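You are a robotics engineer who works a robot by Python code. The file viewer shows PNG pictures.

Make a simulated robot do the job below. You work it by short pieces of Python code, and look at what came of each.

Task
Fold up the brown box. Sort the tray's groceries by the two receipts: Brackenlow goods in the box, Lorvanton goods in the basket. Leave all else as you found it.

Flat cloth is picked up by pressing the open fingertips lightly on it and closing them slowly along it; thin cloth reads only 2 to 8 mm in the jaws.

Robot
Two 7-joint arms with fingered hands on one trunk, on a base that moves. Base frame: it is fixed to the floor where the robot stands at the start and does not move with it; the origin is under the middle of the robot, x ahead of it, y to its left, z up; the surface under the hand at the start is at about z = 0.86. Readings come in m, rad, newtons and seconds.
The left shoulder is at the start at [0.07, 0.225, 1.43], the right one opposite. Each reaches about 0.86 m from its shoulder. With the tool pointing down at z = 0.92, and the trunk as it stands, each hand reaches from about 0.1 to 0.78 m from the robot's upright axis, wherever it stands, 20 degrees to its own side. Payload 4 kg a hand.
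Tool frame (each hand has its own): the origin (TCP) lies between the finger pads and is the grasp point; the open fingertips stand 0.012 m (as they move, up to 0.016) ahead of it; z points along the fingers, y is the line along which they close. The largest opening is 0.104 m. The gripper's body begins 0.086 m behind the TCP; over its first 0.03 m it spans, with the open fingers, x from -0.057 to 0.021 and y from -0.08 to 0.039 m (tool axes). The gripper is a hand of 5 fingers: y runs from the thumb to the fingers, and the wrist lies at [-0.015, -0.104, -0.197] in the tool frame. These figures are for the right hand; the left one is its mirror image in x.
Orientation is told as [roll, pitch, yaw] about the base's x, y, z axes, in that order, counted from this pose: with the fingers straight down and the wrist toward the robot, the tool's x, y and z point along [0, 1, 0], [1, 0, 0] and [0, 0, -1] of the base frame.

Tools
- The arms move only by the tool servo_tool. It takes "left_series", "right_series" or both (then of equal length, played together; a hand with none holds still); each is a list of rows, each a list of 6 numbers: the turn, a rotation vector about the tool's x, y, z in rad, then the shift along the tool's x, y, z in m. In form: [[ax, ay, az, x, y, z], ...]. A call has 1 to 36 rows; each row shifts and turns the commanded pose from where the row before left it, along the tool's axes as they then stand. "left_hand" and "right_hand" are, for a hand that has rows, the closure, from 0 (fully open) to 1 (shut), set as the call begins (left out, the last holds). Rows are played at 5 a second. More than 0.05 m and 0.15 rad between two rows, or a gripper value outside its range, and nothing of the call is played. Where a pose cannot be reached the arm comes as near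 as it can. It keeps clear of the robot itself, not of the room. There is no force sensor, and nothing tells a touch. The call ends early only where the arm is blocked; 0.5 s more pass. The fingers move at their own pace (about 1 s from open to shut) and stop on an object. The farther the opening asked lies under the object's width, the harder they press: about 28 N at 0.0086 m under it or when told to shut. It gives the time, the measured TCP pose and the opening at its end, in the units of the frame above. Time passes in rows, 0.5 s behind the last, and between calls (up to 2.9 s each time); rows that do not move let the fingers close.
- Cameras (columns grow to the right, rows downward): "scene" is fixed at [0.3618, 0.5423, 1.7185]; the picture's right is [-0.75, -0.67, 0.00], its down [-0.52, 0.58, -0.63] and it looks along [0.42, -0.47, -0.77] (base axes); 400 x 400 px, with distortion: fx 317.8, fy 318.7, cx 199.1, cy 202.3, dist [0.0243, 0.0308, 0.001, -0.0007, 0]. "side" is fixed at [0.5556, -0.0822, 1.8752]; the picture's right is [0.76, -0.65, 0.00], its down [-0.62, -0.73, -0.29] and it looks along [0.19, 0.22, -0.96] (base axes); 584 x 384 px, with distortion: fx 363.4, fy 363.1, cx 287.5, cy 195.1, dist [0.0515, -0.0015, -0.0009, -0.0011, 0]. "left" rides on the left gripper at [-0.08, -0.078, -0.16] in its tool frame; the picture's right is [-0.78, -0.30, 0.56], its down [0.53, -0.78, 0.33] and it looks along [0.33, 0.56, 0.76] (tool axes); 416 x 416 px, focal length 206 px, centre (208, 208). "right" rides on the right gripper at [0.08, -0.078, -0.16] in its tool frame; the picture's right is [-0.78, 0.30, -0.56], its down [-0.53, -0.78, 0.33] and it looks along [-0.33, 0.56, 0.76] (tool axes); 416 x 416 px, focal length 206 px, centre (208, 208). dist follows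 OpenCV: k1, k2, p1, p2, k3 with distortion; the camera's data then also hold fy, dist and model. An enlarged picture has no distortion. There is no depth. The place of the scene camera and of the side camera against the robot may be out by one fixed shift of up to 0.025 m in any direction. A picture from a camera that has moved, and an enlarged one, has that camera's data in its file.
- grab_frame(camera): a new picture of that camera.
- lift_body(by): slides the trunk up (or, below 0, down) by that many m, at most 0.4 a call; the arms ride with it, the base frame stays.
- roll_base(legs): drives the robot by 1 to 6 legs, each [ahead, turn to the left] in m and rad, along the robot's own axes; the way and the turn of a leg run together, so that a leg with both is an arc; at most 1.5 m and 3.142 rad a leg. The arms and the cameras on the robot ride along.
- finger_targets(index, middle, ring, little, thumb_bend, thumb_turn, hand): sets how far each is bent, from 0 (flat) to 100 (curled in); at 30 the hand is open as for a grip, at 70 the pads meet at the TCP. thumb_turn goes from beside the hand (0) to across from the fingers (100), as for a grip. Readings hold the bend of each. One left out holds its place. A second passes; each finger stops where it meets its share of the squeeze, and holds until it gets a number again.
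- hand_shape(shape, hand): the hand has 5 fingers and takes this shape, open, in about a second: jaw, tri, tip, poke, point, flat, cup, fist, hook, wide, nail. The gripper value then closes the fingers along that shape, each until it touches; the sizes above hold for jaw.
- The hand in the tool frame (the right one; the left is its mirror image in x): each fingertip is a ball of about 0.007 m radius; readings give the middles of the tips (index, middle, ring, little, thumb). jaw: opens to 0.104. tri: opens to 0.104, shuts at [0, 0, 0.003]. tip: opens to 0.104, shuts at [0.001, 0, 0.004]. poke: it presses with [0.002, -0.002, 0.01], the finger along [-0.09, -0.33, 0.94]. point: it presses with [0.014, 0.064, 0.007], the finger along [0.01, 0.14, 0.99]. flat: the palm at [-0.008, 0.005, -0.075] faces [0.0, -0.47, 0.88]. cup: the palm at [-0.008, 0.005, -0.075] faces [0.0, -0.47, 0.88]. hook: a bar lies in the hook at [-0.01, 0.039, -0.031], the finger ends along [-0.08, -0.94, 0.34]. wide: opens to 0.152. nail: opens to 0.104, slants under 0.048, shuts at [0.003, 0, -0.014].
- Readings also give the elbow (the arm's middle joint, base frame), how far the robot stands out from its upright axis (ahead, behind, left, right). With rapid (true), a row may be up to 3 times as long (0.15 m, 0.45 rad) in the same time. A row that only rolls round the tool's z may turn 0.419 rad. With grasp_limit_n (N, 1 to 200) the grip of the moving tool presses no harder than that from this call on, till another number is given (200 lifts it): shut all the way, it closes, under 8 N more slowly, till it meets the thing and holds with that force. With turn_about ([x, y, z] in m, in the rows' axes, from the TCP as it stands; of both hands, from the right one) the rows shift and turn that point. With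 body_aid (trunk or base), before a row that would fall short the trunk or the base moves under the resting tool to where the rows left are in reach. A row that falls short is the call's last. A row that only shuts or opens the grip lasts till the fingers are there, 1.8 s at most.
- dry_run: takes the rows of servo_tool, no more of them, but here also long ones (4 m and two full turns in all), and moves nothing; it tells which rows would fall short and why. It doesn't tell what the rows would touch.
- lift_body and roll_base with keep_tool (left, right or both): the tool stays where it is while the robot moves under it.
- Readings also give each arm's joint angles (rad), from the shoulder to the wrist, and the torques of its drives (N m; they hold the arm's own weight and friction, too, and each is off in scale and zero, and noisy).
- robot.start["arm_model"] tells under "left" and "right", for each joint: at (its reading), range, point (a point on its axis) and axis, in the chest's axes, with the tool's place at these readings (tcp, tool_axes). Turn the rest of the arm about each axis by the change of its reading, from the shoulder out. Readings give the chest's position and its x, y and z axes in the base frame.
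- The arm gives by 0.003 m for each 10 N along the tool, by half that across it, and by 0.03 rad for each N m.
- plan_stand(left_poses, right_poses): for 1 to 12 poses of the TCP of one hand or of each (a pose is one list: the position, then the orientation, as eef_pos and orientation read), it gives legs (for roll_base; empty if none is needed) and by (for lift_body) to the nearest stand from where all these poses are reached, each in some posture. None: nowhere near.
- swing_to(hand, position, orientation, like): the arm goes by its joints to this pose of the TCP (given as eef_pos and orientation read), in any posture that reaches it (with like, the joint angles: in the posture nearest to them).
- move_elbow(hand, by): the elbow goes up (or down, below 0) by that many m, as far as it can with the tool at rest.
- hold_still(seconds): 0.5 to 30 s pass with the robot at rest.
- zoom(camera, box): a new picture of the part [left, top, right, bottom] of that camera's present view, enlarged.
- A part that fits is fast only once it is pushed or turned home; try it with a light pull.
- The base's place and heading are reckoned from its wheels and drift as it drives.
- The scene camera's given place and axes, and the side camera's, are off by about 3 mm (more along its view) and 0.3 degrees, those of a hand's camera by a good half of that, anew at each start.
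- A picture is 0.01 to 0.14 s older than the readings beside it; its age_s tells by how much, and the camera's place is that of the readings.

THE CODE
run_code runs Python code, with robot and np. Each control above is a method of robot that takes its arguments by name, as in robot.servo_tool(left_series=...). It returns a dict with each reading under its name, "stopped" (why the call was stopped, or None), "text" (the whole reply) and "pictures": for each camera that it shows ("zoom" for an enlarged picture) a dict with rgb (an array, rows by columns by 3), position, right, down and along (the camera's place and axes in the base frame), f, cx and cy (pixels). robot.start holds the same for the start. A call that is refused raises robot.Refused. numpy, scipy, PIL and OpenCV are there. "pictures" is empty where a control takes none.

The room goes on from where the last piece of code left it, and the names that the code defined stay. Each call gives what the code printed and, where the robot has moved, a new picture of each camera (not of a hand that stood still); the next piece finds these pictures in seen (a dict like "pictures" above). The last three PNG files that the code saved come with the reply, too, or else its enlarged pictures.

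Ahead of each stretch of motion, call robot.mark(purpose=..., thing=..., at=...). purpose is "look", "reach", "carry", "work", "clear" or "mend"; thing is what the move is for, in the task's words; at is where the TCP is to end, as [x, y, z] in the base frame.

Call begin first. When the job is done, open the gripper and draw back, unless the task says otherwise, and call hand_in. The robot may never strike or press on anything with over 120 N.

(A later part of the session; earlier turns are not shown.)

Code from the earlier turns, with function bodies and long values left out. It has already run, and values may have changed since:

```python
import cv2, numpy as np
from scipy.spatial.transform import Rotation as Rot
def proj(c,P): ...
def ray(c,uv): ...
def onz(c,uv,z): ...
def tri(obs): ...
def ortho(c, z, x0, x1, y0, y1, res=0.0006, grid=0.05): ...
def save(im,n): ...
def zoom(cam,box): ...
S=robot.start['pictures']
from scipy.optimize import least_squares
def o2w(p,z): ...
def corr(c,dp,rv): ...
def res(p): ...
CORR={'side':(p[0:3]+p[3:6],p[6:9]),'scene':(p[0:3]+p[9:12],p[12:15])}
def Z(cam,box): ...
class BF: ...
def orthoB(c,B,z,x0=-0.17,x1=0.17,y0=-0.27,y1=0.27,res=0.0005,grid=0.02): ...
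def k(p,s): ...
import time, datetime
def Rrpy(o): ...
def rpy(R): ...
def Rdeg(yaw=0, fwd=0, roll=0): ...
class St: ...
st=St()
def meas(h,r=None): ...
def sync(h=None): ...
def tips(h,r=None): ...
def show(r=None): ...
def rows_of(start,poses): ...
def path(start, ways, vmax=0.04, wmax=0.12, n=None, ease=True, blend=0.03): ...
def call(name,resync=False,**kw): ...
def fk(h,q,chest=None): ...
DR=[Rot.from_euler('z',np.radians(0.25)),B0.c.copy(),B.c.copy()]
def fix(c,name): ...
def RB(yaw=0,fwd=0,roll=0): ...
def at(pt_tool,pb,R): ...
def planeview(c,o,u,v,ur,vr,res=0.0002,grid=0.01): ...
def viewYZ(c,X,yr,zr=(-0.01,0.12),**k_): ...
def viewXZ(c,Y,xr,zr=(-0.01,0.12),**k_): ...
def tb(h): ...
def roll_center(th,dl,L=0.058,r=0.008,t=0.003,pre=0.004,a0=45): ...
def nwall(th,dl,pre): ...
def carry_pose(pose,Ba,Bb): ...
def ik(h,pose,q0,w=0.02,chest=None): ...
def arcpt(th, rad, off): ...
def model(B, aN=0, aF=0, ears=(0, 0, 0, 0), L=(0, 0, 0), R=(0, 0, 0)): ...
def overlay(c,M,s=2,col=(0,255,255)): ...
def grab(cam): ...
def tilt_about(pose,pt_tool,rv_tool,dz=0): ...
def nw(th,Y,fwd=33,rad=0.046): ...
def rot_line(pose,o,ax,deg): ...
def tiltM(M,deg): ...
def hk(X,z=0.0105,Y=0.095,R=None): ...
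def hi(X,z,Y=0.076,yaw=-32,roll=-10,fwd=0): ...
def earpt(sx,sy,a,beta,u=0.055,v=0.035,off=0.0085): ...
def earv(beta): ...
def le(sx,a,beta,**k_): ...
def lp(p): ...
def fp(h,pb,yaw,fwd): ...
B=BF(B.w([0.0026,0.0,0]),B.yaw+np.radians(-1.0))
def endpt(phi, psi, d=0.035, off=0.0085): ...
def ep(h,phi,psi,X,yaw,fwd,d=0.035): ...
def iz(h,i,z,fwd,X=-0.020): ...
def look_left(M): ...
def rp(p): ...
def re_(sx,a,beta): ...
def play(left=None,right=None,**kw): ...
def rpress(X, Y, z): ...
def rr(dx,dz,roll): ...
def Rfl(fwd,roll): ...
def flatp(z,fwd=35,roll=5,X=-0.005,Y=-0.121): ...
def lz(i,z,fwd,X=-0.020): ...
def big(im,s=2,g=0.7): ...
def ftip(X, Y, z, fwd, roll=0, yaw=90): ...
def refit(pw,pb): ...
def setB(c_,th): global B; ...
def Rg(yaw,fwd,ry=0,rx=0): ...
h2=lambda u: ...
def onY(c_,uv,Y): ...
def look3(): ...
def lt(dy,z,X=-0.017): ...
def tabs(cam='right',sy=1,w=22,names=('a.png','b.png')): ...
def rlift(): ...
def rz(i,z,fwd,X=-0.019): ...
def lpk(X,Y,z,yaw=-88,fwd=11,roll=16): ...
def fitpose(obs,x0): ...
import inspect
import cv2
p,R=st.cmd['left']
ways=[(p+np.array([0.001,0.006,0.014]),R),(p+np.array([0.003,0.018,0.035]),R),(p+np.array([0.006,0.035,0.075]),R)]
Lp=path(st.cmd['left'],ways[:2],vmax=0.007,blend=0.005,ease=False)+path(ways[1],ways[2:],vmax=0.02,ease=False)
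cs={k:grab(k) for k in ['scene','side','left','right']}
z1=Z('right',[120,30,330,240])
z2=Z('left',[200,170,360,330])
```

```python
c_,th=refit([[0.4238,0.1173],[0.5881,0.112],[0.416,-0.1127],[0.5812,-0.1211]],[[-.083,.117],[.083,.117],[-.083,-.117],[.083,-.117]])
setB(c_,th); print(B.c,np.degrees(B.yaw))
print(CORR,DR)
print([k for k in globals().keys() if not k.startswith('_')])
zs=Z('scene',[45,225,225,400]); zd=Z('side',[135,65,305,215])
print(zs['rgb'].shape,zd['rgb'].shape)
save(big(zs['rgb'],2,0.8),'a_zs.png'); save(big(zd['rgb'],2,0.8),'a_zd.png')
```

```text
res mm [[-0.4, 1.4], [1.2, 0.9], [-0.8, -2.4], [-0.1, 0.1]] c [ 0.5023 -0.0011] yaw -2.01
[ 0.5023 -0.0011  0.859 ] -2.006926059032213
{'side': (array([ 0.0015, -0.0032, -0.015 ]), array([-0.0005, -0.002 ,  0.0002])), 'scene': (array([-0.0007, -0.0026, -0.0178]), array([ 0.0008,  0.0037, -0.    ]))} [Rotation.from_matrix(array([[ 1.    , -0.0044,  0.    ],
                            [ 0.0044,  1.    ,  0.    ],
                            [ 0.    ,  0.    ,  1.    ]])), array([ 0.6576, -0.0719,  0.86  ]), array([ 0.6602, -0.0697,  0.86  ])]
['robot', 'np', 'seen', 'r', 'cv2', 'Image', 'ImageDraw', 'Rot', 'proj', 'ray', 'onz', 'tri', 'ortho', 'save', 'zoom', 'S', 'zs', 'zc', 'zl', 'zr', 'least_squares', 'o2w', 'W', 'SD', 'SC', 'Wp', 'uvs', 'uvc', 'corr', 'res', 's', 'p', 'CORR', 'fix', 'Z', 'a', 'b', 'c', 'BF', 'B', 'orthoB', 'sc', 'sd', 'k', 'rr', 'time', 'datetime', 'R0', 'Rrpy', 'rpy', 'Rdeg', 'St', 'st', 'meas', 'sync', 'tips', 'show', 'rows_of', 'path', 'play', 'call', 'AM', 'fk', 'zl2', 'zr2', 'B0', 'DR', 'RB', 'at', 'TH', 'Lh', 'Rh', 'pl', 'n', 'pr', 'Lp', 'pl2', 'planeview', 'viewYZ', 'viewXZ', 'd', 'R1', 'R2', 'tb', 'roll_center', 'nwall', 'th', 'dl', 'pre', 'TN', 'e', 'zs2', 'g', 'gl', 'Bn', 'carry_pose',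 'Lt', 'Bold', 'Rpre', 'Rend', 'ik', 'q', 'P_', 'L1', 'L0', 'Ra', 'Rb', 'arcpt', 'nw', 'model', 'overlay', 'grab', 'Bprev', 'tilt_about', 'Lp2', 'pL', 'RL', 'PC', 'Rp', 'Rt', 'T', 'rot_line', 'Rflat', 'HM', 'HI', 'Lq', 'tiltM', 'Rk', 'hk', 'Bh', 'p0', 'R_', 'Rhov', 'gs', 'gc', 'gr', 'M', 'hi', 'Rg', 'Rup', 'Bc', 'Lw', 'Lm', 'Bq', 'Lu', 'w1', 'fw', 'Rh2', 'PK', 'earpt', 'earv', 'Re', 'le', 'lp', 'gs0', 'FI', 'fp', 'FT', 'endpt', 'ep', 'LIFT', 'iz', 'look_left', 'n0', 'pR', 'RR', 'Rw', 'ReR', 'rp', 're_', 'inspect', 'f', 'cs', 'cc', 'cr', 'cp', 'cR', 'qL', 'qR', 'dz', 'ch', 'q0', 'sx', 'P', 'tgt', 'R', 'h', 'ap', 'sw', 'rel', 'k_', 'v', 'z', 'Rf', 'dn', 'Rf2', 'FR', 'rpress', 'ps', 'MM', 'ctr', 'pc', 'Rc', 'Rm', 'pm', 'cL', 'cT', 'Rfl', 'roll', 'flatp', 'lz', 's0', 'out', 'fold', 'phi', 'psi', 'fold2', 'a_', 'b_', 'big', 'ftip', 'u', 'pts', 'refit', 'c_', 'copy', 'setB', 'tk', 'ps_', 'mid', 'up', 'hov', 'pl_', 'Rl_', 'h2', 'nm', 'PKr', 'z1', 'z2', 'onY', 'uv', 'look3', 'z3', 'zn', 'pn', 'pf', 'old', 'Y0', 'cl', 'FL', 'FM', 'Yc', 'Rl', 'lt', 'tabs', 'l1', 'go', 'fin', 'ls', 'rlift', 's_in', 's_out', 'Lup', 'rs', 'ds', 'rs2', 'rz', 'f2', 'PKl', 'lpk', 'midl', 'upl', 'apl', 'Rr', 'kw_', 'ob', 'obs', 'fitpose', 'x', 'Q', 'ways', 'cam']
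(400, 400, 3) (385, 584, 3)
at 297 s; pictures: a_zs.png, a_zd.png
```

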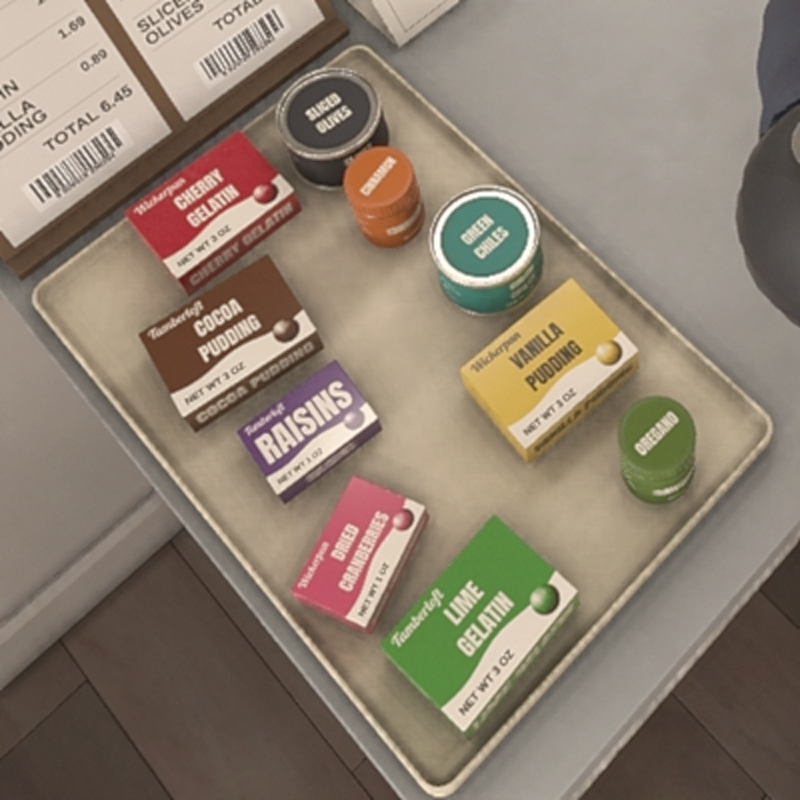

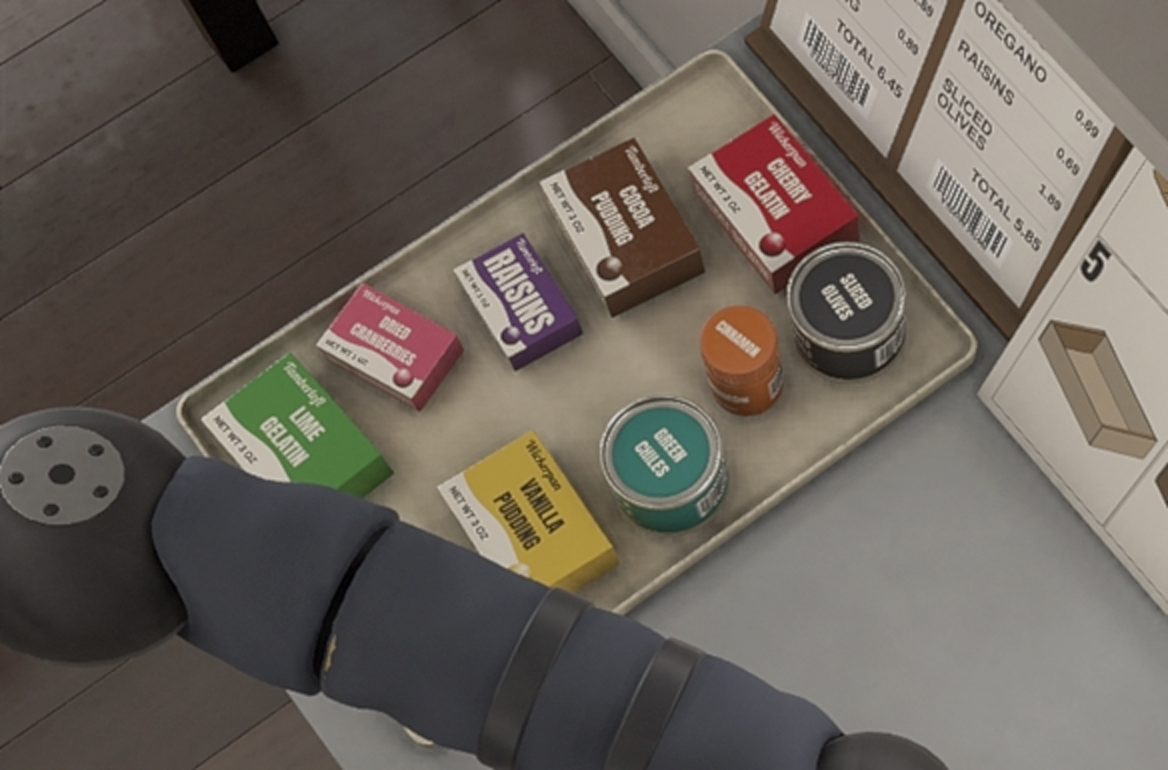

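```python
OB={'cherry gelatin':([(126,208),(243,130),(300,195),(180,280)],[(775,115),(858,215),(774,273),(688,166)]),
'cocoa pudding':([(139,336),(266,256),(321,331),(187,418)],[(634,138),(702,248),(606,296),(540,181)]),
'raisins':([(237,432),(335,361),(381,419),(281,492)],[(523,233),(579,318),(511,356),(454,269)]),
'dried cranberries':([(292,589),(355,476),(427,508),(364,626)],[(363,284),(460,337),(415,396),(317,342)]),
'lime gelatin':([(381,642),(494,515),(578,590),(461,727)],[(288,353),(383,455),None,(201,420)]),
'vanilla pudding':([(461,372),(572,279),(639,351),(526,449)],[(532,431),(611,545),None,(438,486)])}
G={}
SG=np.array([[1,1],[1,-1],[-1,-1],[-1,1]])
for nm,(ua,ub) in OB.items():
    def f(x):
        out=[]; Q=np.array([[np.cos(x[3]),-np.sin(x[3])],[np.sin(x[3]),np.cos(x[3])]])
        for i in range(4):
            w=np.r_[x[:2]+Q@(SG[i]*x[4:6]/2),x[2]]
            for c,u in((zs,ua[i]),(zd,ub[i])):
                if u is None: continue
                o,d=ray(c,h2(u)); out+=list(np.cross(w-o,d)*1000)
        return out
    s=least_squares(f,[0.7,0.45,0.89,0,0.06,0.08]); x=s.x
    G[nm]=dict(c=x[:2].copy(),top=x[2],yaw=np.degrees(x[3]),w=x[4],l=x[5],kind='box')
    print(nm,x[:3].round(4),'yaw',np.degrees(x[3]).round(1),'size',(x[4:]*1000).round(1),'rms',np.sqrt(np.mean(np.array(s.fun)**2)*3).round(1))
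for nm,ua,ub,rp_ in(('sliced olives',(329,113),(846,297),58),('cinnamon',(381,178),(739,340),38),('green chiles',(484,236),(660,452),60)):
    p,e=tri([(zs,h2(ua)),(zd,h2(ub))]); rad=rp_/2/zd['f']*((p-zd['position'])@zd['along'])
    print(nm,p.round(4),np.round(e,4),'dia',round(2*rad,4)); G[nm]=dict(c=p[:2].copy(),top=p[2],d=2*rad,kind='cyl')
p,e=tri([(zs,h2((657,433))),(fix(S['side'],'side'),h2((367,362)))]); print('oregano',p,e)
G['oregano']=dict(c=p[:2].copy(),top=p[2],d=G['cinnamon']['d'],kind='cyl')
# tray rim
for ua,ub in(((34,298),(723,50)),((354,45),(977,345)),((440,797),(177,407))):
    print('rim',tri([(zs,h2(ua)),(zd,h2(ub))]))
print('rim4',onz(zs,h2((773,432)),0.874))
# bottoms
for nm,u,i in(('cherry gelatin',(778,291),2),('cocoa pudding',(612,316),2),('cocoa pudding',(703,271),1),('raisins',(517,369),2),('dried cranberries',(419,409),2),('lime gelatin',(392,474),1),('vanilla pudding',(617,565),1)):
    g=G[nm]; a=np.radians(g['yaw']); Q=np.array([[np.cos(a),-np.sin(a)],[np.sin(a),np.cos(a)]]); xy=g['c']+Q@(SG[i]*[g['w'],g['l']]/2)
    zz=np.linspace(0.84,0.9,121); e=[np.linalg.norm(proj(zd,np.r_[xy,z_])[0]-h2(u)) for z_ in zz]; print(nm,'bottom',zz[np.argmin(e)].round(4),round(min(e),1))
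zr_=Z('scene',[0,150,130,290]); save(big(zr_['rgb'],2,0.9),'a_rc.png')
```

```text
cherry gelatin [0.8667 0.4226 0.8923] yaw -4.3 size [62.9 85.1] rms 2.9
cocoa pudding [0.7889 0.4683 0.8913] yaw -9.9 size [62.2 84.7] rms 2.5
raisins [0.7137 0.47   0.8845] yaw -7.1 size [45.5 65.3] rms 2.3
dried cranberries [0.64   0.4936 0.8844] yaw 19.3 size [44.5 66.2] rms 2.1
lime gelatin [0.5632 0.4738 0.8942] yaw 2.2 size [61.1 84.3] rms 1.3
vanilla pudding [0.6346 0.3527 0.8921] yaw -5.5 size [61.2 84.3] rms 1.6
sliced olives [0.8522 0.3361 0.9081] [0.0011 0.0011] dia 0.0655
cinnamon [0.7854 0.3476 0.9204] [0.002 0.002] dia 0.042
green chiles [0.714  0.3283 0.9083] [0.0008 0.0008] dia 0.066
oregano [0.5532 0.3487 0.9205] [0.001521504085582709, 0.00152150408558292]
rim (array([0.9122, 0.5333, 0.8656]), [0.0032409506203589563, 0.0032409506203591536])
rim (array([0.9033, 0.2797, 0.8721]), [0.00017860686379403385, 0.00017860686379435407])
rim (array([0.523 , 0.5423, 0.8745]), [0.001966576084805722, 0.0019665760848057577])
rim4 [0.5137 0.2914 0.874 ]
cherry gelatin bottom 0.8735 3.6
cocoa pudding bottom 0.8705 0.9
cocoa pudding bottom 0.8685 0.8
raisins bottom 0.8695 1.9
dried cranberries bottom 0.871 0.7
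lime gelatin bottom 0.869 0.2
vanilla pudding bottom 0.866 0.1
at 297 s; pictures: a_rc.png
```

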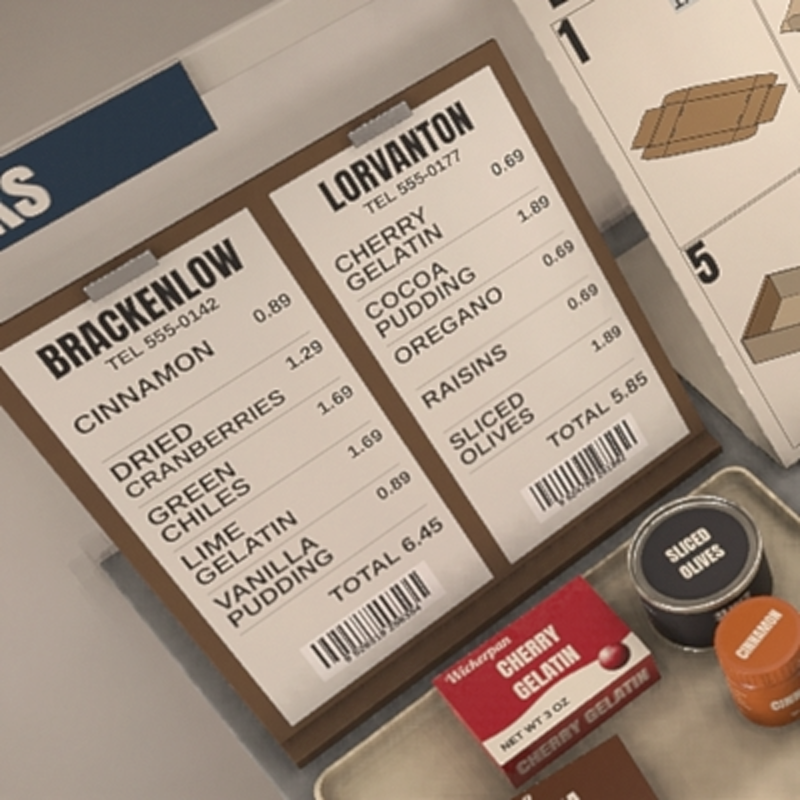

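```python
def toolview(c,p,R,x,res=0.0003):
    ys=np.arange(-0.11,0.10,res); zs_=np.arange(-0.13,0.03,res)
    Y,Zz=np.meshgrid(ys,zs_); P=np.stack([np.full(Y.size,x),Y.ravel(),Zz.ravel()],1)@R.T+p
    uv=proj(c,P).astype(np.float32)
    im=np.ascontiguousarray(cv2.remap(c['rgb'],uv[:,0].reshape(Y.shape),uv[:,1].reshape(Y.shape),cv2.INTER_CUBIC))
    im=np.ascontiguousarray((255*(im/255.)**0.7).astype(np.uint8))
    for y in np.arange(-0.1,0.1,0.01):
        for z in np.arange(-0.12,0.03,0.01):
            cv2.circle(im,(int(round((y+0.11)/res)),int(round((z+0.13)/res))),2 if abs(round(y*100))%5==0 and abs(round(z*100))%5==0 else 1,(0,255,255),-1)
    return im
p,R=meas('right'); a1=toolview(Z('right',[150,130,330,310]),p,R,0.005)
p,R=meas('right',robot.start); a2=toolview(S['right'],p,R,0.005)
save(np.hstack([a1,a2]),'a_prof.png')
zb=Z('side',[385,215,545,375]); zb2=Z('scene',[195,90,290,170])
save(big(zb['rgb'],2,0.8),'a_b1.png'); save(big(zb2['rgb'],2,0.8),'a_b2.png')
```

```text
at 297 s; pictures: a_prof.png, a_b1.png, a_b2.png
```

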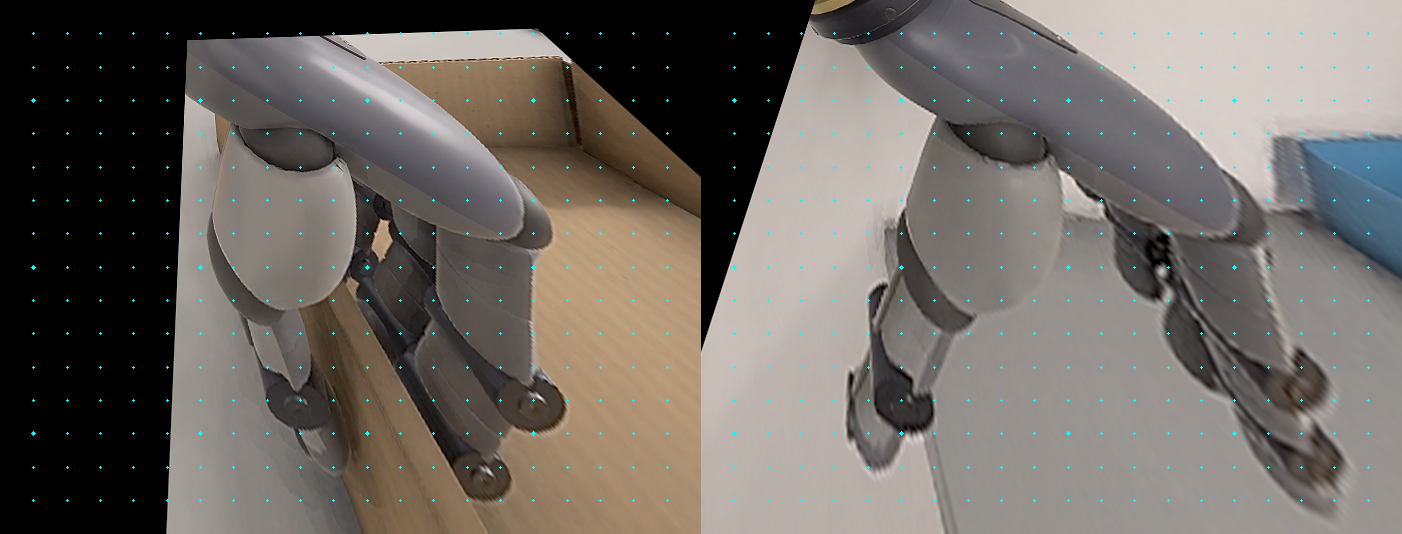

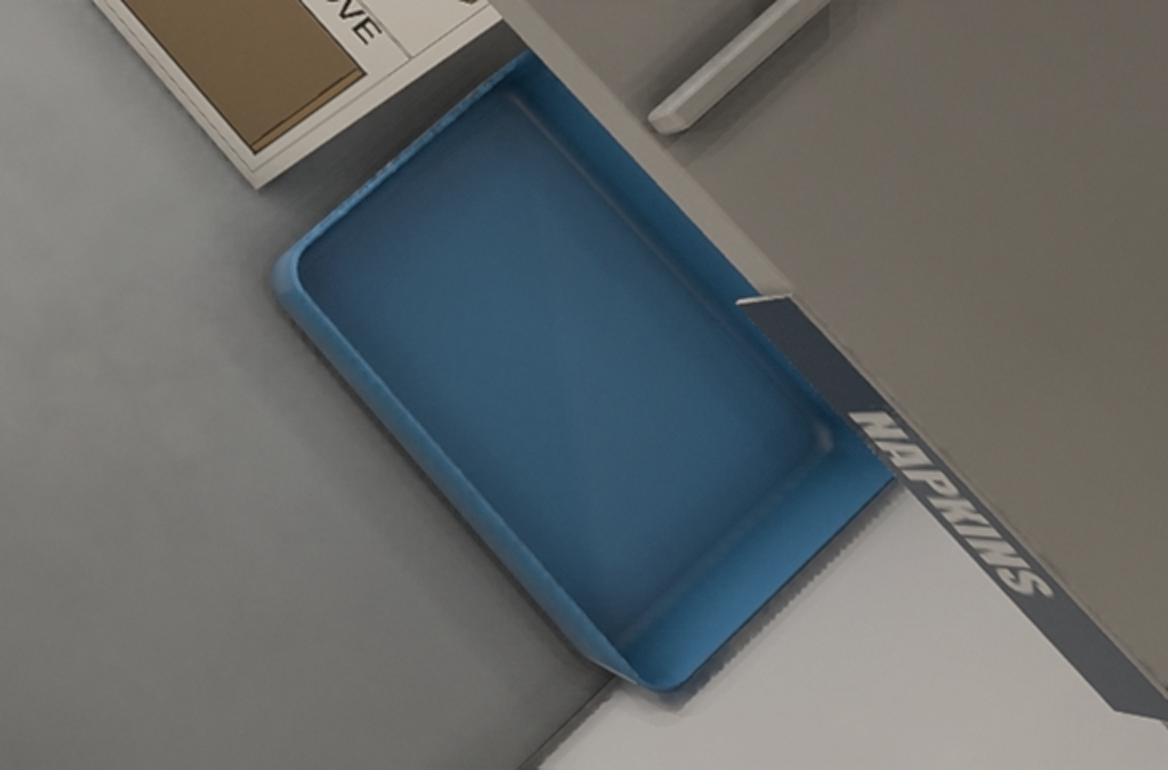

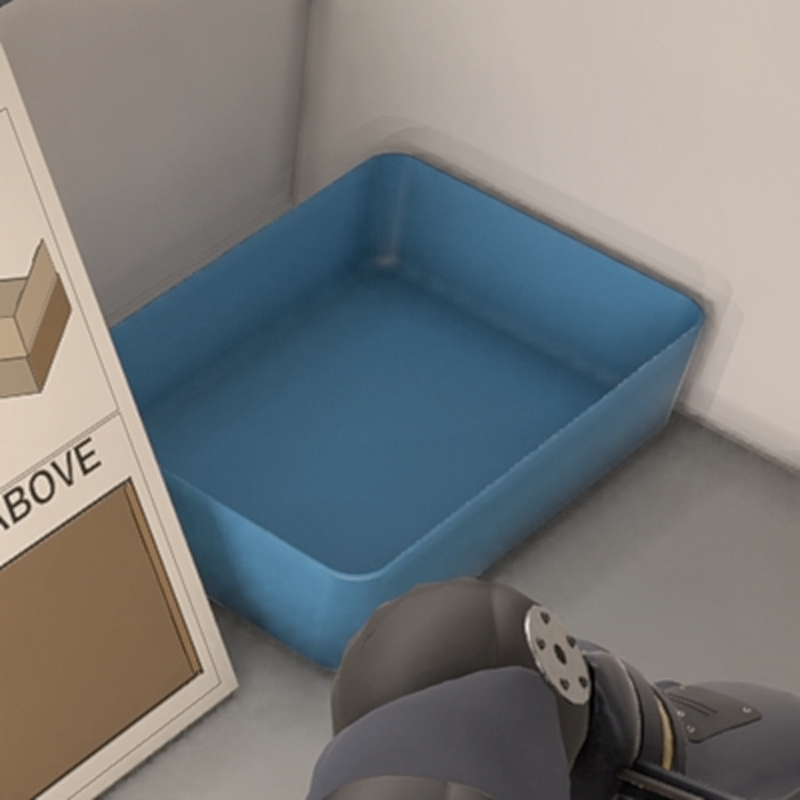

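```python
print(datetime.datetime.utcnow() if hasattr(datetime,'datetime') else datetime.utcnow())
# basket rim edges as lines
def linefit(obs,x0):
    pass
edges={'near':[(zb2,(420,547)),(zb2,(560,430)),(zb2,(680,338)),(zb,(340,330)),(zb,(480,500)),(zb,(600,635))],
'left':[(zb2,(180,478)),(zb2,(320,566)),(zb,(330,222)),(zb,(510,68))],
'right':[(zb2,(440,170)),(zb2,(670,286)),(zb,(700,668)),(zb,(885,487))],
'far':[(zb2,(120,322)),(zb2,(360,165))]}
for z_ in(0.92,0.927,0.934):
    print(z_)
    for k,v in edges.items(): print(' ',k,[onz(c,h2(u),z_)[:2].round(3).tolist() for c,u in v])
print('floor far-right corner',tri([(zb2,h2((385,265))),(zb,h2((825,440)))]))
print('floor far-left',onz(zb,h2((505,95)),0.863),'near-right',onz(zb,h2((625,640)),0.863))
zr1=Z('right',[270,0,400,165]); save(big(zr1['rgb'],2,0.9),'a_zr.png'); print(zr1['rgb'].shape)
```

```text
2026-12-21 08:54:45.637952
0.92
  near [[0.832, -0.237], [0.833, -0.344], [0.83, -0.438], [0.835, -0.239], [0.829, -0.343], [0.828, -0.424]]
  left [[0.94, -0.202], [0.857, -0.198], [0.871, -0.196], [1.005, -0.201]]
  right [[0.996, -0.473], [0.856, -0.469], [0.855, -0.466], [0.991, -0.47]]
  far [[1.034, -0.27], [1.028, -0.449]]
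0.927
  near [[0.828, -0.23], [0.829, -0.336], [0.826, -0.429], [0.833, -0.237], [0.827, -0.341], [0.826, -0.422]]
  left [[0.934, -0.196], [0.853, -0.192], [0.869, -0.195], [1.001, -0.2]]
  right [[0.99, -0.464], [0.852, -0.46], [0.853, -0.463], [0.988, -0.467]]
  far [[1.028, -0.263], [1.022, -0.44]]
0.934
  near [[0.824, -0.223], [0.824, -0.328], [0.822, -0.421], [0.831, -0.236], [0.825, -0.339], [0.824, -0.419]]
  left [[0.929, -0.189], [0.848, -0.185], [0.866, -0.195], [0.998, -0.199]]
  right [[0.984, -0.454], [0.847, -0.451], [0.85, -0.46], [0.985, -0.464]]
  far [[1.022, -0.256], [1.016, -0.431]]
floor far-right corner (array([ 1.0104, -0.456 ,  0.8651]), [0.00015717416141187345, 0.00015717416141216366])
floor far-left [ 1.018  -0.2166  0.863 ] near-right [ 0.8529 -0.4548  0.863 ]
(416, 416, 3)
at 297 s; pictures: a_zr.png
```

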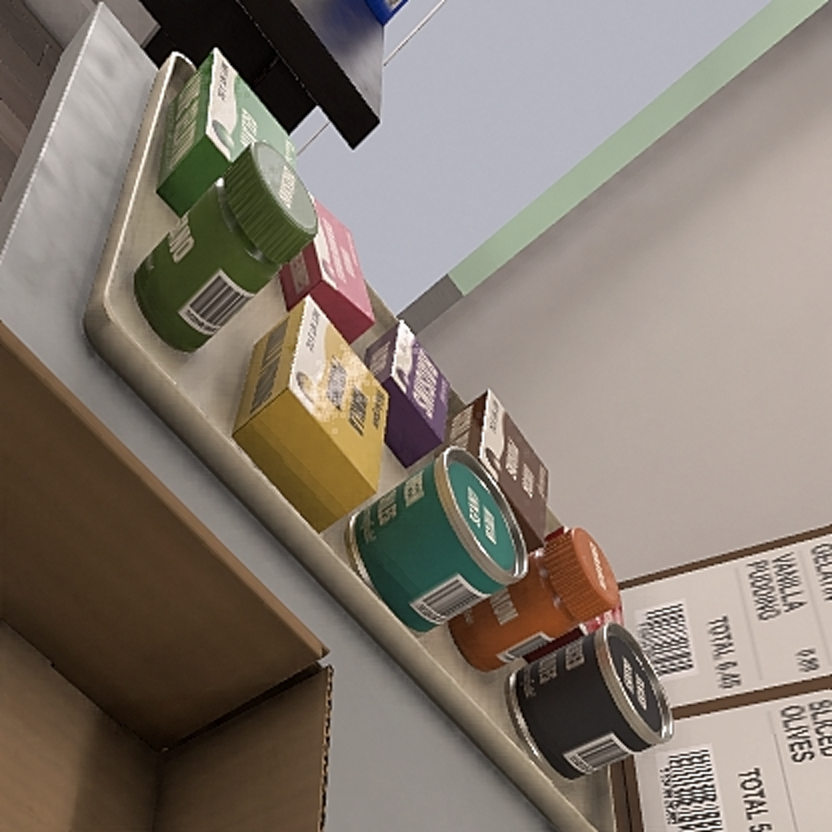

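```python
def corner(g,i):
    a=np.radians(g['yaw']); Q=np.array([[np.cos(a),-np.sin(a)],[np.sin(a),np.cos(a)]]); return g['c']+Q@(SG[i]*[g['w'],g['l']]/2)
for nm,i,u in(('vanilla pudding',3,(309,296)),('vanilla pudding',2,(292,384)),('vanilla pudding',1,(377,490)),('vanilla pudding',0,(388,392)),('lime gelatin',3,(216,48)),('raisins',3,(400,318)),('raisins',1,(443,440)),('dried cranberries',1,(375,322)),('cocoa pudding',3,(490,388))):
    obs=[(zr1,h2(u)),(zs,h2(OB[nm][0][i]))]+([(zd,h2(OB[nm][1][i]))] if OB[nm][1][i] else [])
    p,e=tri(obs); print(nm,i,p.round(4),(np.array(e)*1000).round(1),'prev',corner(G[nm],i).round(4),round(G[nm]['top'],4))
for nm,ua,ub,uc in(('sliced olives',(329,113),(846,297),(640,683)),('cinnamon',(381,178),(739,340),(598,569)),('green chiles',(484,236),(660,452),(485,512)),('oregano',(657,433),None,(286,186))):
    obs=[(zr1,h2(uc)),(zs,h2(ua))]+([(zd,h2(ub))] if ub else [])
    p,e=tri(obs); print(nm,p.round(4),(np.array(e)*1000).round(1),'prev',G[nm]['c'].round(4),round(G[nm]['top'],4))
def zat(c,xy,u):
    zz=np.linspace(0.84,0.96,481); e=[np.linalg.norm(proj(c,np.r_[xy,z_])[0]-h2(u)) for z_ in zz]; return zz[np.argmin(e)].round(4),round(min(e),1)
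g=G['vanilla pudding']; print(zat(zr1,corner(g,2),(292,384)),zat(zr1,corner(g,2),(233,434)),zat(zr1,corner(g,1),(377,490)),zat(zr1,corner(g,1),(318,531)))
g=G['raisins']; print(zat(zr1,corner(g,1),(443,440)),zat(zr1,corner(g,1),(407,468)))
```

```text
vanilla pudding 3 [0.6089 0.3977 0.8915] [0.3 1.6 1.6] prev [0.6082 0.3976] 0.8921
vanilla pudding 2 [0.5995 0.313  0.8925] [0.6 0.6] prev [0.6001 0.3136] 0.8921
vanilla pudding 1 [0.6614 0.3081 0.8918] [0.3 1.5 1.7] prev [0.6609 0.3077] 0.8921
vanilla pudding 0 [0.6686 0.3917 0.8919] [0.3 1.4 1.4] prev [0.6691 0.3917] 0.8921
lime gelatin 3 [0.5314 0.5153 0.8923] [1.1 1.2 1. ] prev [0.5311 0.5148] 0.8942
raisins 3 [0.6948 0.505  0.8847] [1.3 2.1 2.8] prev [0.6951 0.5052] 0.8845
raisins 1 [0.732  0.4356 0.8837] [0.7 1.5 2. ] prev [0.7322 0.4348] 0.8845
dried cranberries 1 [0.672  0.4702 0.8835] [0.9 1.6 2.2] prev [0.672  0.4697] 0.8844
cocoa pudding 3 [0.7658 0.5151 0.8925] [0.2 2.9 2.9] prev [0.7655 0.5153] 0.8913
sliced olives [0.8523 0.3356 0.909 ] [1.3 1.7 0.8] prev [0.8522 0.3361] 0.9081
cinnamon [0.7856 0.3472 0.9214] [1.2 2.5 1.6] prev [0.7854 0.3476] 0.9204
green chiles [0.7138 0.3283 0.9088] [0.2 0.8 0.8] prev [0.714  0.3283] 0.9083
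oregano [0.5512 0.3486 0.9218] [0.2 0.2] prev [0.5532 0.3487] 0.9205
(np.float64(0.8922), np.float64(0.4)) (np.float64(0.8645), np.float64(0.3)) (np.float64(0.8915), np.float64(0.1)) (np.float64(0.8648), np.float64(0.4))
(np.float64(0.884), np.float64(1.2)) (np.float64(0.865), np.float64(0.3))
at 297 s; pictures: none, as the robot has not moved
```

```python
for nm,g in G.items():
    if g['kind']=='box':
        bigb=g['l']>0.075; g['w'],g['l'],g['h']=(0.062,0.085,0.028) if bigb else (0.045,0.066,0.020)
    else:
        can=g['d']>0.05; g['d'],g['h']=(0.066,0.045) if can else (0.042,0.0575)
    g['top']=0.864+g['h']
G['oregano']['c']=np.array([0.5517,0.3487])
def handsph(w,side='right'):
    yt=w/2+0.007; t=(yt-0.007)/0.052; zb_=0.005*4*t*(1-t)
    ch=[[(0.006,yt,0.004+zb_,.007),(0.007,.023+.035*t,-.009+zb_*.6,.008),(0.008,.036+.020*t,-.029,.0085),(0.012,.029,-.072,.012)],
        [(-.011,yt,0.004+zb_,.007),(-.011,.026+.036*t,-.009+zb_*.6,.008),(-.011,.042+.024*t,-.028,.0085),(-.011,.030,-.072,.011)],
        [(-.028,yt+.001,zb_,.007),(-.028,.025+.036*t,-.012+zb_*.6,.008),(-.028,.040+.023*t,-.032,.0085),(-.029,.028,-.074,.011)],
        [(-.043,.010+.047*t,-.012-.007*t+zb_,.007),(-.045,.022+.033*t,-.026,.008),(-.046,.030+.020*t,-.042,.0085),(-.047,.024,-.078,.011)],
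        [(0,-yt-.001,0.003+zb_*.6,.0075),(0,-(.022+.029*t),-.018,.0095),(0,-.040-.003*t,-.058,.014),(0,-.03,-.09,.02)]]
    out=[]
    for c in ch:
        c=np.array(c); out.append(c[0])
        for a,b,n in zip(c[:-1],c[1:],(1,2,3)):
            for i in range(1,n+1): out.append(a+(b-a)*i/n)
    out=np.array(out)
    if side=='left': out[:,0]*=-1
    return out
def sdf(P,it):   # it: kind,c,yaw(deg),w,l or d,top ; prism going down without end
    d=P[...,:2]-it['c']
    if it['kind']=='cyl': e=np.linalg.norm(d,axis=-1)-it['d']/2
    else:
        a=np.radians(it['yaw']); u=np.abs(d[...,0]*np.cos(a)+d[...,1]*np.sin(a))-it['w']/2; v=np.abs(-d[...,0]*np.sin(a)+d[...,1]*np.cos(a))-it['l']/2
        e=np.hypot(np.maximum(u,0),np.maximum(v,0))+np.minimum(np.maximum(u,v),0)
    z=P[...,2]-it['top']
    return np.hypot(np.maximum(e,0),np.maximum(z,0))+np.minimum(np.maximum(e,z),0)
def outline(it):
    if it['kind']=='cyl':
        a=np.linspace(0,2*np.pi,16,endpoint=False); q=np.stack([np.cos(a),np.sin(a)],1)*it['d']/2
    else:
        s=np.linspace(-1,1,5)[:-1]; o=np.ones(4); q=np.r_[np.c_[s,-o],np.c_[o,s],np.c_[-s,o],np.c_[-o,-s]]*[it['w']/2,it['l']/2]
        a=np.radians(it['yaw']); q=q@np.array([[np.cos(a),np.sin(a)],[-np.sin(a),np.cos(a)]])
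    return np.c_[q+it['c'],np.full(len(q),-1.)]
def wallsdf(P,hx,hy,rim):
    e=np.minimum(hx-np.abs(P[...,0]),hy-np.abs(P[...,1])); z=P[...,2]-rim
    return np.hypot(np.maximum(e,0),np.maximum(z,0))+np.minimum(np.maximum(e,z),0)
# grips: width, TCP under top, item yaw = hand yaw + dy
GR={'bigL':(dict(kind='box',w=.062,l=.085,h=.028),.085,.008,90),'bigS':(dict(kind='box',w=.062,l=.085,h=.028),.062,.006,0),
    'smS':(dict(kind='box',w=.045,l=.066,h=.020),.045,.001,0),'smL':(dict(kind='box',w=.045,l=.066,h=.020),.066,.001,90),
    'can':(dict(kind='cyl',d=.066,h=.045),.066,.005,0),'jar':(dict(kind='cyl',d=.042,h=.0575),.042,.002,0)}
OXR={'bigL':(-.012,.002),'bigS':(-.016,.006),'smS':(-.016,.008),'smL':(-.008,-.002),'can':(-.0026,-.0025),'jar':(-.0026,-.0025)}
def place_eval(x,order,side,hx,hy,rim,floor,detail=False,ywall=None):
    its=[]; cl=[]
    for i,k in enumerate(order):
        X,Y,psi,ox=x[4*i:4*i+4]; d,w,dz,dy=GR[k]; it=dict(d); it.update(c=np.array([X,Y]),yaw=psi+dy,top=floor+d['h'])
        a=np.radians(psi); ey=np.array([np.cos(a),np.sin(a),0]); ex=np.array([-np.sin(a),np.cos(a),0]); Rm=np.stack([ex,ey,[0,0,-1]],1)
        o=ox if side=='right' else -ox
        tcp=np.array([X,Y,it['top']-dz])-ex*o; H=HS[(k,side)]; P=H[:,:3]@Rm.T+tcp; ol=outline(it)
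        c1=[(wallsdf(P,hx,hy,rim)-H[:,3]).min(),wallsdf(ol,hx,hy,rim).min()]
        if ywall is not None:
            ex_=np.array([[-.015,-.104,-.197,.05],[-.04,-.03,-.10,.025],[.08,-.078,-.16,.03]]); ex_[:,0]*=1 if side=='right' else -1
            c1.append(min((P[:,1]-H[:,3]).min(),((ex_[:,:3]@Rm.T+tcp)[:,1]-ex_[:,3]).min())-ywall-0.006)
        for o_ in its: c1+=[(sdf(P,o_)-H[:,3]).min(),min(sdf(ol,o_).min(),sdf(outline(o_),it).min())]
        its.append(it); cl.append(c1)
    if detail: return its,cl
    return np.concatenate(cl)
HS={(k,s):handsph(min(.104,v[1]+.010),s) for k,v in GR.items() for s in('left','right')}
from scipy.optimize import minimize
def solve(order,side,geo,yr,n=12,seed=0,ywall=None):
    rng=np.random.default_rng(seed); best=(-1,None); sc_=np.tile([.05,.05,40,.05],len(order))
    bd=np.array(sum([[(-geo[0]+.02,geo[0]-.02),(-geo[1]+.02,geo[1]-.02),yr,OXR[k]] for k in order],[]))
    for _ in range(n):
        x0=bd[:,0]+rng.random(len(bd))*(bd[:,1]-bd[:,0])
        s=least_squares(lambda u:np.minimum(place_eval(u*sc_,order,side,*geo,ywall=ywall)-.008,0)*100,x0/sc_,bounds=(bd[:,0]/sc_,bd[:,1]/sc_),max_nfev=25)
        m=place_eval(s.x*sc_,order,side,*geo,ywall=ywall).min()
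        if m>best[0]: best=(m,s.x*sc_)
    return best
BOXG=(.0805,.1085,.061,.003)
t0=time.time()
for order in(['bigL','bigL','smS','can','jar'],['bigL','smS','bigL','can','jar']):
    m,x=solve(order,'left',BOXG,(-135,10),n=10); print(order,round(m*1000,1),x.reshape(-1,4).round(3).tolist(),time.time()-t0)
```

```text
['bigL', 'bigL', 'smS', 'can', 'jar'] -5.1 [[-0.028, -0.062, -33.391, -0.001], [0.008, -0.016, -33.395, -0.001], [0.022, 0.054, -25.85, -0.01], [-0.047, 0.04, -66.645, -0.003], [-0.015, 0.083, -13.447, -0.003]] 23.37363052368164
['bigL', 'smS', 'bigL', 'can', 'jar'] -7.5 [[-0.038, -0.053, -53.183, -0.001], [0.025, -0.038, 1.773, 0.008], [0.015, 0.029, -2.979, -0.012], [-0.053, 0.048, -91.668, -0.003], [-0.003, 0.082, -37.392, -0.003]] 45.10205006599426
at 297 s; pictures: none, as the robot has not moved
```

```python
def Rpsi(psi,ro=0,side='right',fw=0):
    a=np.radians(psi); ey=np.array([np.cos(a),np.sin(a),0]); ex=np.array([-np.sin(a),np.cos(a),0])
    return np.stack([ex,ey,[0,0,-1]],1)@Rot.from_euler('x',-fw,degrees=True).as_matrix()@Rot.from_euler('y',-ro if side=='right' else ro,degrees=True).as_matrix()
print('little finger height with roll 15:',(Rpsi(0,15,'right')@[-.04,0,0]).round(3),(Rpsi(0,15,'left')@[.04,0,0]).round(3),'fwd',(Rpsi(0,0,'right',10)@[0,0,1]).round(2), np.abs(Rpsi(30,0,'right',10)-Rdeg(30,10)).max())
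ROLL={'jar':15,'can':6}
def place_eval(x,order,side,hx,hy,rim,floor,detail=False,ywall=None):
    its=[]; cl=[]
    for i,k in enumerate(order):
        X,Y,psi,ox=x[4*i:4*i+4]; d,w,dz,dy=GR[k]; it=dict(d); it.update(c=np.array([X,Y]),yaw=psi+dy,top=floor+d['h'])
        Rm=Rpsi(psi,ROLL.get(k,0),side); ex=Rpsi(psi)[:,0]
        o=ox if side=='right' else -ox
        tcp=np.array([X,Y,it['top']-dz])-ex*o; H=HS[(k,side)]; P=H[:,:3]@Rm.T+tcp; ol=outline(it)
        c1=[(wallsdf(P,hx,hy,rim)-H[:,3]).min(),wallsdf(ol,hx,hy,rim).min()]
        if ywall is not None:
            ex_=np.array([[-.015,-.104,-.197,.05],[-.04,-.03,-.10,.025],[.08,-.078,-.16,.03]]); ex_[:,0]*=1 if side=='right' else -1
            c1.append(min((P[:,1]-H[:,3]).min(),((ex_[:,:3]@Rm.T+tcp)[:,1]-ex_[:,3]).min())-ywall-0.006)
        for o_ in its: c1+=[(sdf(P,o_)-H[:,3]).min(),min(sdf(ol,o_).min(),sdf(outline(o_),it).min())]
        its.append(it); cl.append(c1)
    if detail: return its,cl
    return np.concatenate(cl)
def refine(order,x0,side,geo,yr,ywall=None,goal=(.008,.005)):
    sc_=np.tile([.05,.05,40,.05],len(order)); x=np.array(x0,float).ravel()
    bd=np.array(sum([[(-geo[0]+.02,geo[0]-.02),(-geo[1]+.02,geo[1]-.02),yr,OXR[k]] for k in order],[]))
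    x=np.clip(x,bd[:,0]+1e-6,bd[:,1]-1e-6)
    for g_ in goal:
        s=least_squares(lambda u:np.minimum(place_eval(u*sc_,order,side,*geo,ywall=ywall)-g_,0)*100,x/sc_,bounds=(bd[:,0]/sc_,bd[:,1]/sc_),max_nfev=40); x=s.x*sc_
    return place_eval(x,order,side,*geo,ywall=ywall).min(),x
starts=[(['bigL','smS','bigL','can','jar'],[[-.013,-.0735,0,-.005],[.038,.052,-90,-.015],[-.013,-.0075,0,-.005],[-.0375,.0655,-35,-.0025],[.055,-.04,-90,-.0025]]),
(['bigL','bigL','smS','can','jar'],[[.030,.040,-90,-.011],[-.040,.040,-90,-.005],[.037,-.044,-90,-.015],[-.042,-.047,-90,-.0025],[.0,-.085,0,-.0025]]),
(['bigL','smS','bigL','can','jar'],[[-.013,.052,0,-.011],[-.04,-.044,-90,0],[-.013,.0,0,-.005],[.0375,-.0655,-35,-.0025],[.055,.04,-90,-.0025]]),
(['bigL','smL','bigL','can','jar'],[[.03,.040,-90,-.011],[-.053,.05,-90,-.003],[-.013,-.0735,0,-.005],[-.0375,-.01,-35,-.0025],[.04,-.025,0,-.0025]])]
for order,x0 in starts:
    m,x=refine(order,x0,'left',BOXG,(-135,15)); print(order,round(m*1000,1),x.reshape(-1,4).round(3).tolist())
```

```text
little finger height with roll 15: [ 0.    -0.039  0.01 ] [0.    0.039 0.01 ] fwd [ 0.17  0.   -0.98] 1.1102230246251565e-16
['bigL', 'smS', 'bigL', 'can', 'jar'] 4.4 [[-0.013, -0.073, -0.42, -0.0], [0.04, 0.051, -99.218, -0.011], [-0.012, -0.001, -7.558, -0.01], [-0.028, 0.071, -33.808, -0.003], [0.053, -0.03, -105.918, -0.003]]
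['bigL', 'bigL', 'smS', 'can', 'jar'] -0.8 [[0.03, 0.047, -81.86, -0.011], [-0.041, 0.041, -86.666, -0.005], [0.038, -0.042, -99.3, -0.011], [-0.04, -0.039, -83.462, -0.003], [0.001, -0.083, 2.688, -0.003]]
['bigL', 'smS', 'bigL', 'can', 'jar'] -7.4 [[-0.01, 0.063, -10.637, -0.011], [-0.043, -0.047, -91.317, 0.0], [-0.012, 0.005, -10.637, -0.005], [0.024, -0.069, -36.336, -0.003], [0.055, 0.043, -90.0, -0.003]]
['bigL', 'smL', 'bigL', 'can', 'jar'] -6.5 [[0.031, 0.044, -85.168, -0.011], [-0.051, 0.053, -86.869, -0.004], [-0.011, -0.077, -0.0, -0.005], [-0.033, -0.013, -45.448, -0.003], [0.045, -0.024, 0.46, -0.003]]
at 297 s; pictures: none, as the robot has not moved
```

```python
BASG=(.092,.127,.066,.004)
HS={(k,s):handsph(min(.104,v[1]+.008),s) for k,v in GR.items() for s in('left','right')}
OXR['bigL']=(-.011,-.003)
mb,xb=refine(starts[0][0],starts[0][1],'left',BOXG,(-120,5),goal=(.008,.006)); print(round(mb*1000,1),xb.reshape(-1,4).round(4).tolist()); ordb=starts[0][0]
startsK=[(['bigL','smS','bigL','can','jar'],[[-.015,.088,0,-.005],[.035,-.06,-30,-.005],[-.015,.018,0,-.005],[-.04,-.075,-45,-.0025],[.06,.04,-45,-.0025]]),
(['smS','bigL','bigL','can','jar'],[[.02,-.075,-30,-.005],[-.015,.088,0,-.005],[-.015,.018,0,-.005],[-.04,-.06,-45,-.0025],[.06,.0,-45,-.0025]]),
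(['smS','jar','bigL','bigL','can'],[[.02,-.075,0,-.005],[-.045,-.08,-45,-.0025],[-.015,.088,0,-.005],[-.015,.018,0,-.005],[.03,-.03,-45,-.0025]]),
(['bigL','bigL','smS','can','jar'],[[0,.088,0,-.005],[0,.018,0,-.005],[.025,-.06,0,-.005],[-.045,-.06,-45,-.0025],[.05,-.1,-45,-.0025]]),
(['bigL','bigL','smS','jar','can'],[[0,.088,0,-.005],[0,.018,0,-.005],[-.03,-.055,0,-.005],[-.045,-.1,-30,-.0025],[.04,-.07,-45,-.0025]])]
RK=[]
for order,x0 in startsK:
    m,x=refine(order,x0,'right',BASG,(-60,40),ywall=-0.137,goal=(.010,.007)); RK.append((m,order,x)); print(order,round(m*1000,1),x.reshape(-1,4).round(3).tolist())
def drawlay(order,x,side,geo):
    im=np.full((600,700,3),255,np.uint8); s=2400; f=lambda p:(int(350-p[1]*s),int(300-p[0]*s))
    cv2.rectangle(im,f((geo[0],geo[1])),f((-geo[0],-geo[1])),(0,0,0),2)
    its,cl=place_eval(x,order,side,*geo,detail=True); cols=[(0,160,0),(220,60,120),(200,160,0),(0,150,150),(240,110,0)]
    for i,(it,k) in enumerate(zip(its,order)):
        cv2.polylines(im,[np.array([f(p) for p in outline(it)])],True,cols[i],2); cv2.putText(im,'%d %s'%(i,k),f(it['c']+[0,.012]),0,.5,cols[i],1)
        X,Y,psi,ox=x[4*i:4*i+4]; tcp=np.array([X,Y,it['top']-GR[k][2]])-Rpsi(psi)[:,0]*(ox if side=='right' else -ox); H=HS[(k,side)]; P=H[:,:3]@Rpsi(psi,ROLL.get(k,0),side).T+tcp
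        for p,r_ in zip(P,H[:,3]):
            if p[2]-r_<geo[2]: cv2.circle(im,f(p),int(r_*s),cols[i],1)
    return im
m,ordk,xk=max(RK,key=lambda a:a[0])
save(np.hstack([drawlay(ordb,xb,'left',BOXG),drawlay(ordk,xk,'right',BASG)]),'a_lay.png')
```

```text
4.2 [[-0.0119, -0.0718, -1.6159, -0.0049], [0.0401, 0.0514, -95.0389, -0.0151], [-0.0141, -0.0043, -2.8866, -0.0058], [-0.0295, 0.0703, -37.2505, -0.0025], [0.0528, -0.024, -105.6924, -0.0026]]
['bigL', 'smS', 'bigL', 'can', 'jar'] -10.5 [[-0.015, 0.088, 0.017, -0.005], [0.031, -0.057, -30.092, -0.005], [-0.016, 0.02, 0.017, -0.005], [-0.041, -0.053, -44.632, -0.003], [0.06, 0.04, -45.0, -0.003]]
['smS', 'bigL', 'bigL', 'can', 'jar'] -10.5 [[0.025, -0.059, -21.321, -0.007], [-0.001, 0.088, -0.893, -0.01], [-0.017, 0.02, -0.957, -0.005], [-0.043, -0.052, -44.422, -0.003], [0.06, 0.0, -45.0, -0.003]]
['smS', 'jar', 'bigL', 'bigL', 'can'] -2.4 [[0.01, -0.078, -7.889, -0.013], [-0.045, -0.062, -46.516, -0.003], [-0.025, 0.095, 0.0, -0.005], [-0.015, 0.031, 16.09, -0.005], [0.038, -0.017, -52.324, -0.003]]
['bigL', 'bigL', 'smS', 'can', 'jar'] 2.9 [[0.003, 0.089, -0.809, -0.003], [0.014, 0.02, -0.825, -0.003], [0.002, -0.06, -11.25, -0.002], [-0.054, -0.041, -55.787, -0.003], [0.05, -0.064, -57.232, -0.003]]
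['bigL', 'bigL', 'smS', 'jar', 'can'] -14.5 [[0.0, 0.088, -0.096, -0.005], [0.0, 0.023, -0.21, -0.005], [-0.028, -0.04, -1.119, -0.005], [-0.046, -0.076, -26.228, -0.003], [0.036, -0.055, -44.647, -0.003]]
at 297 s; pictures: a_lay.png
```

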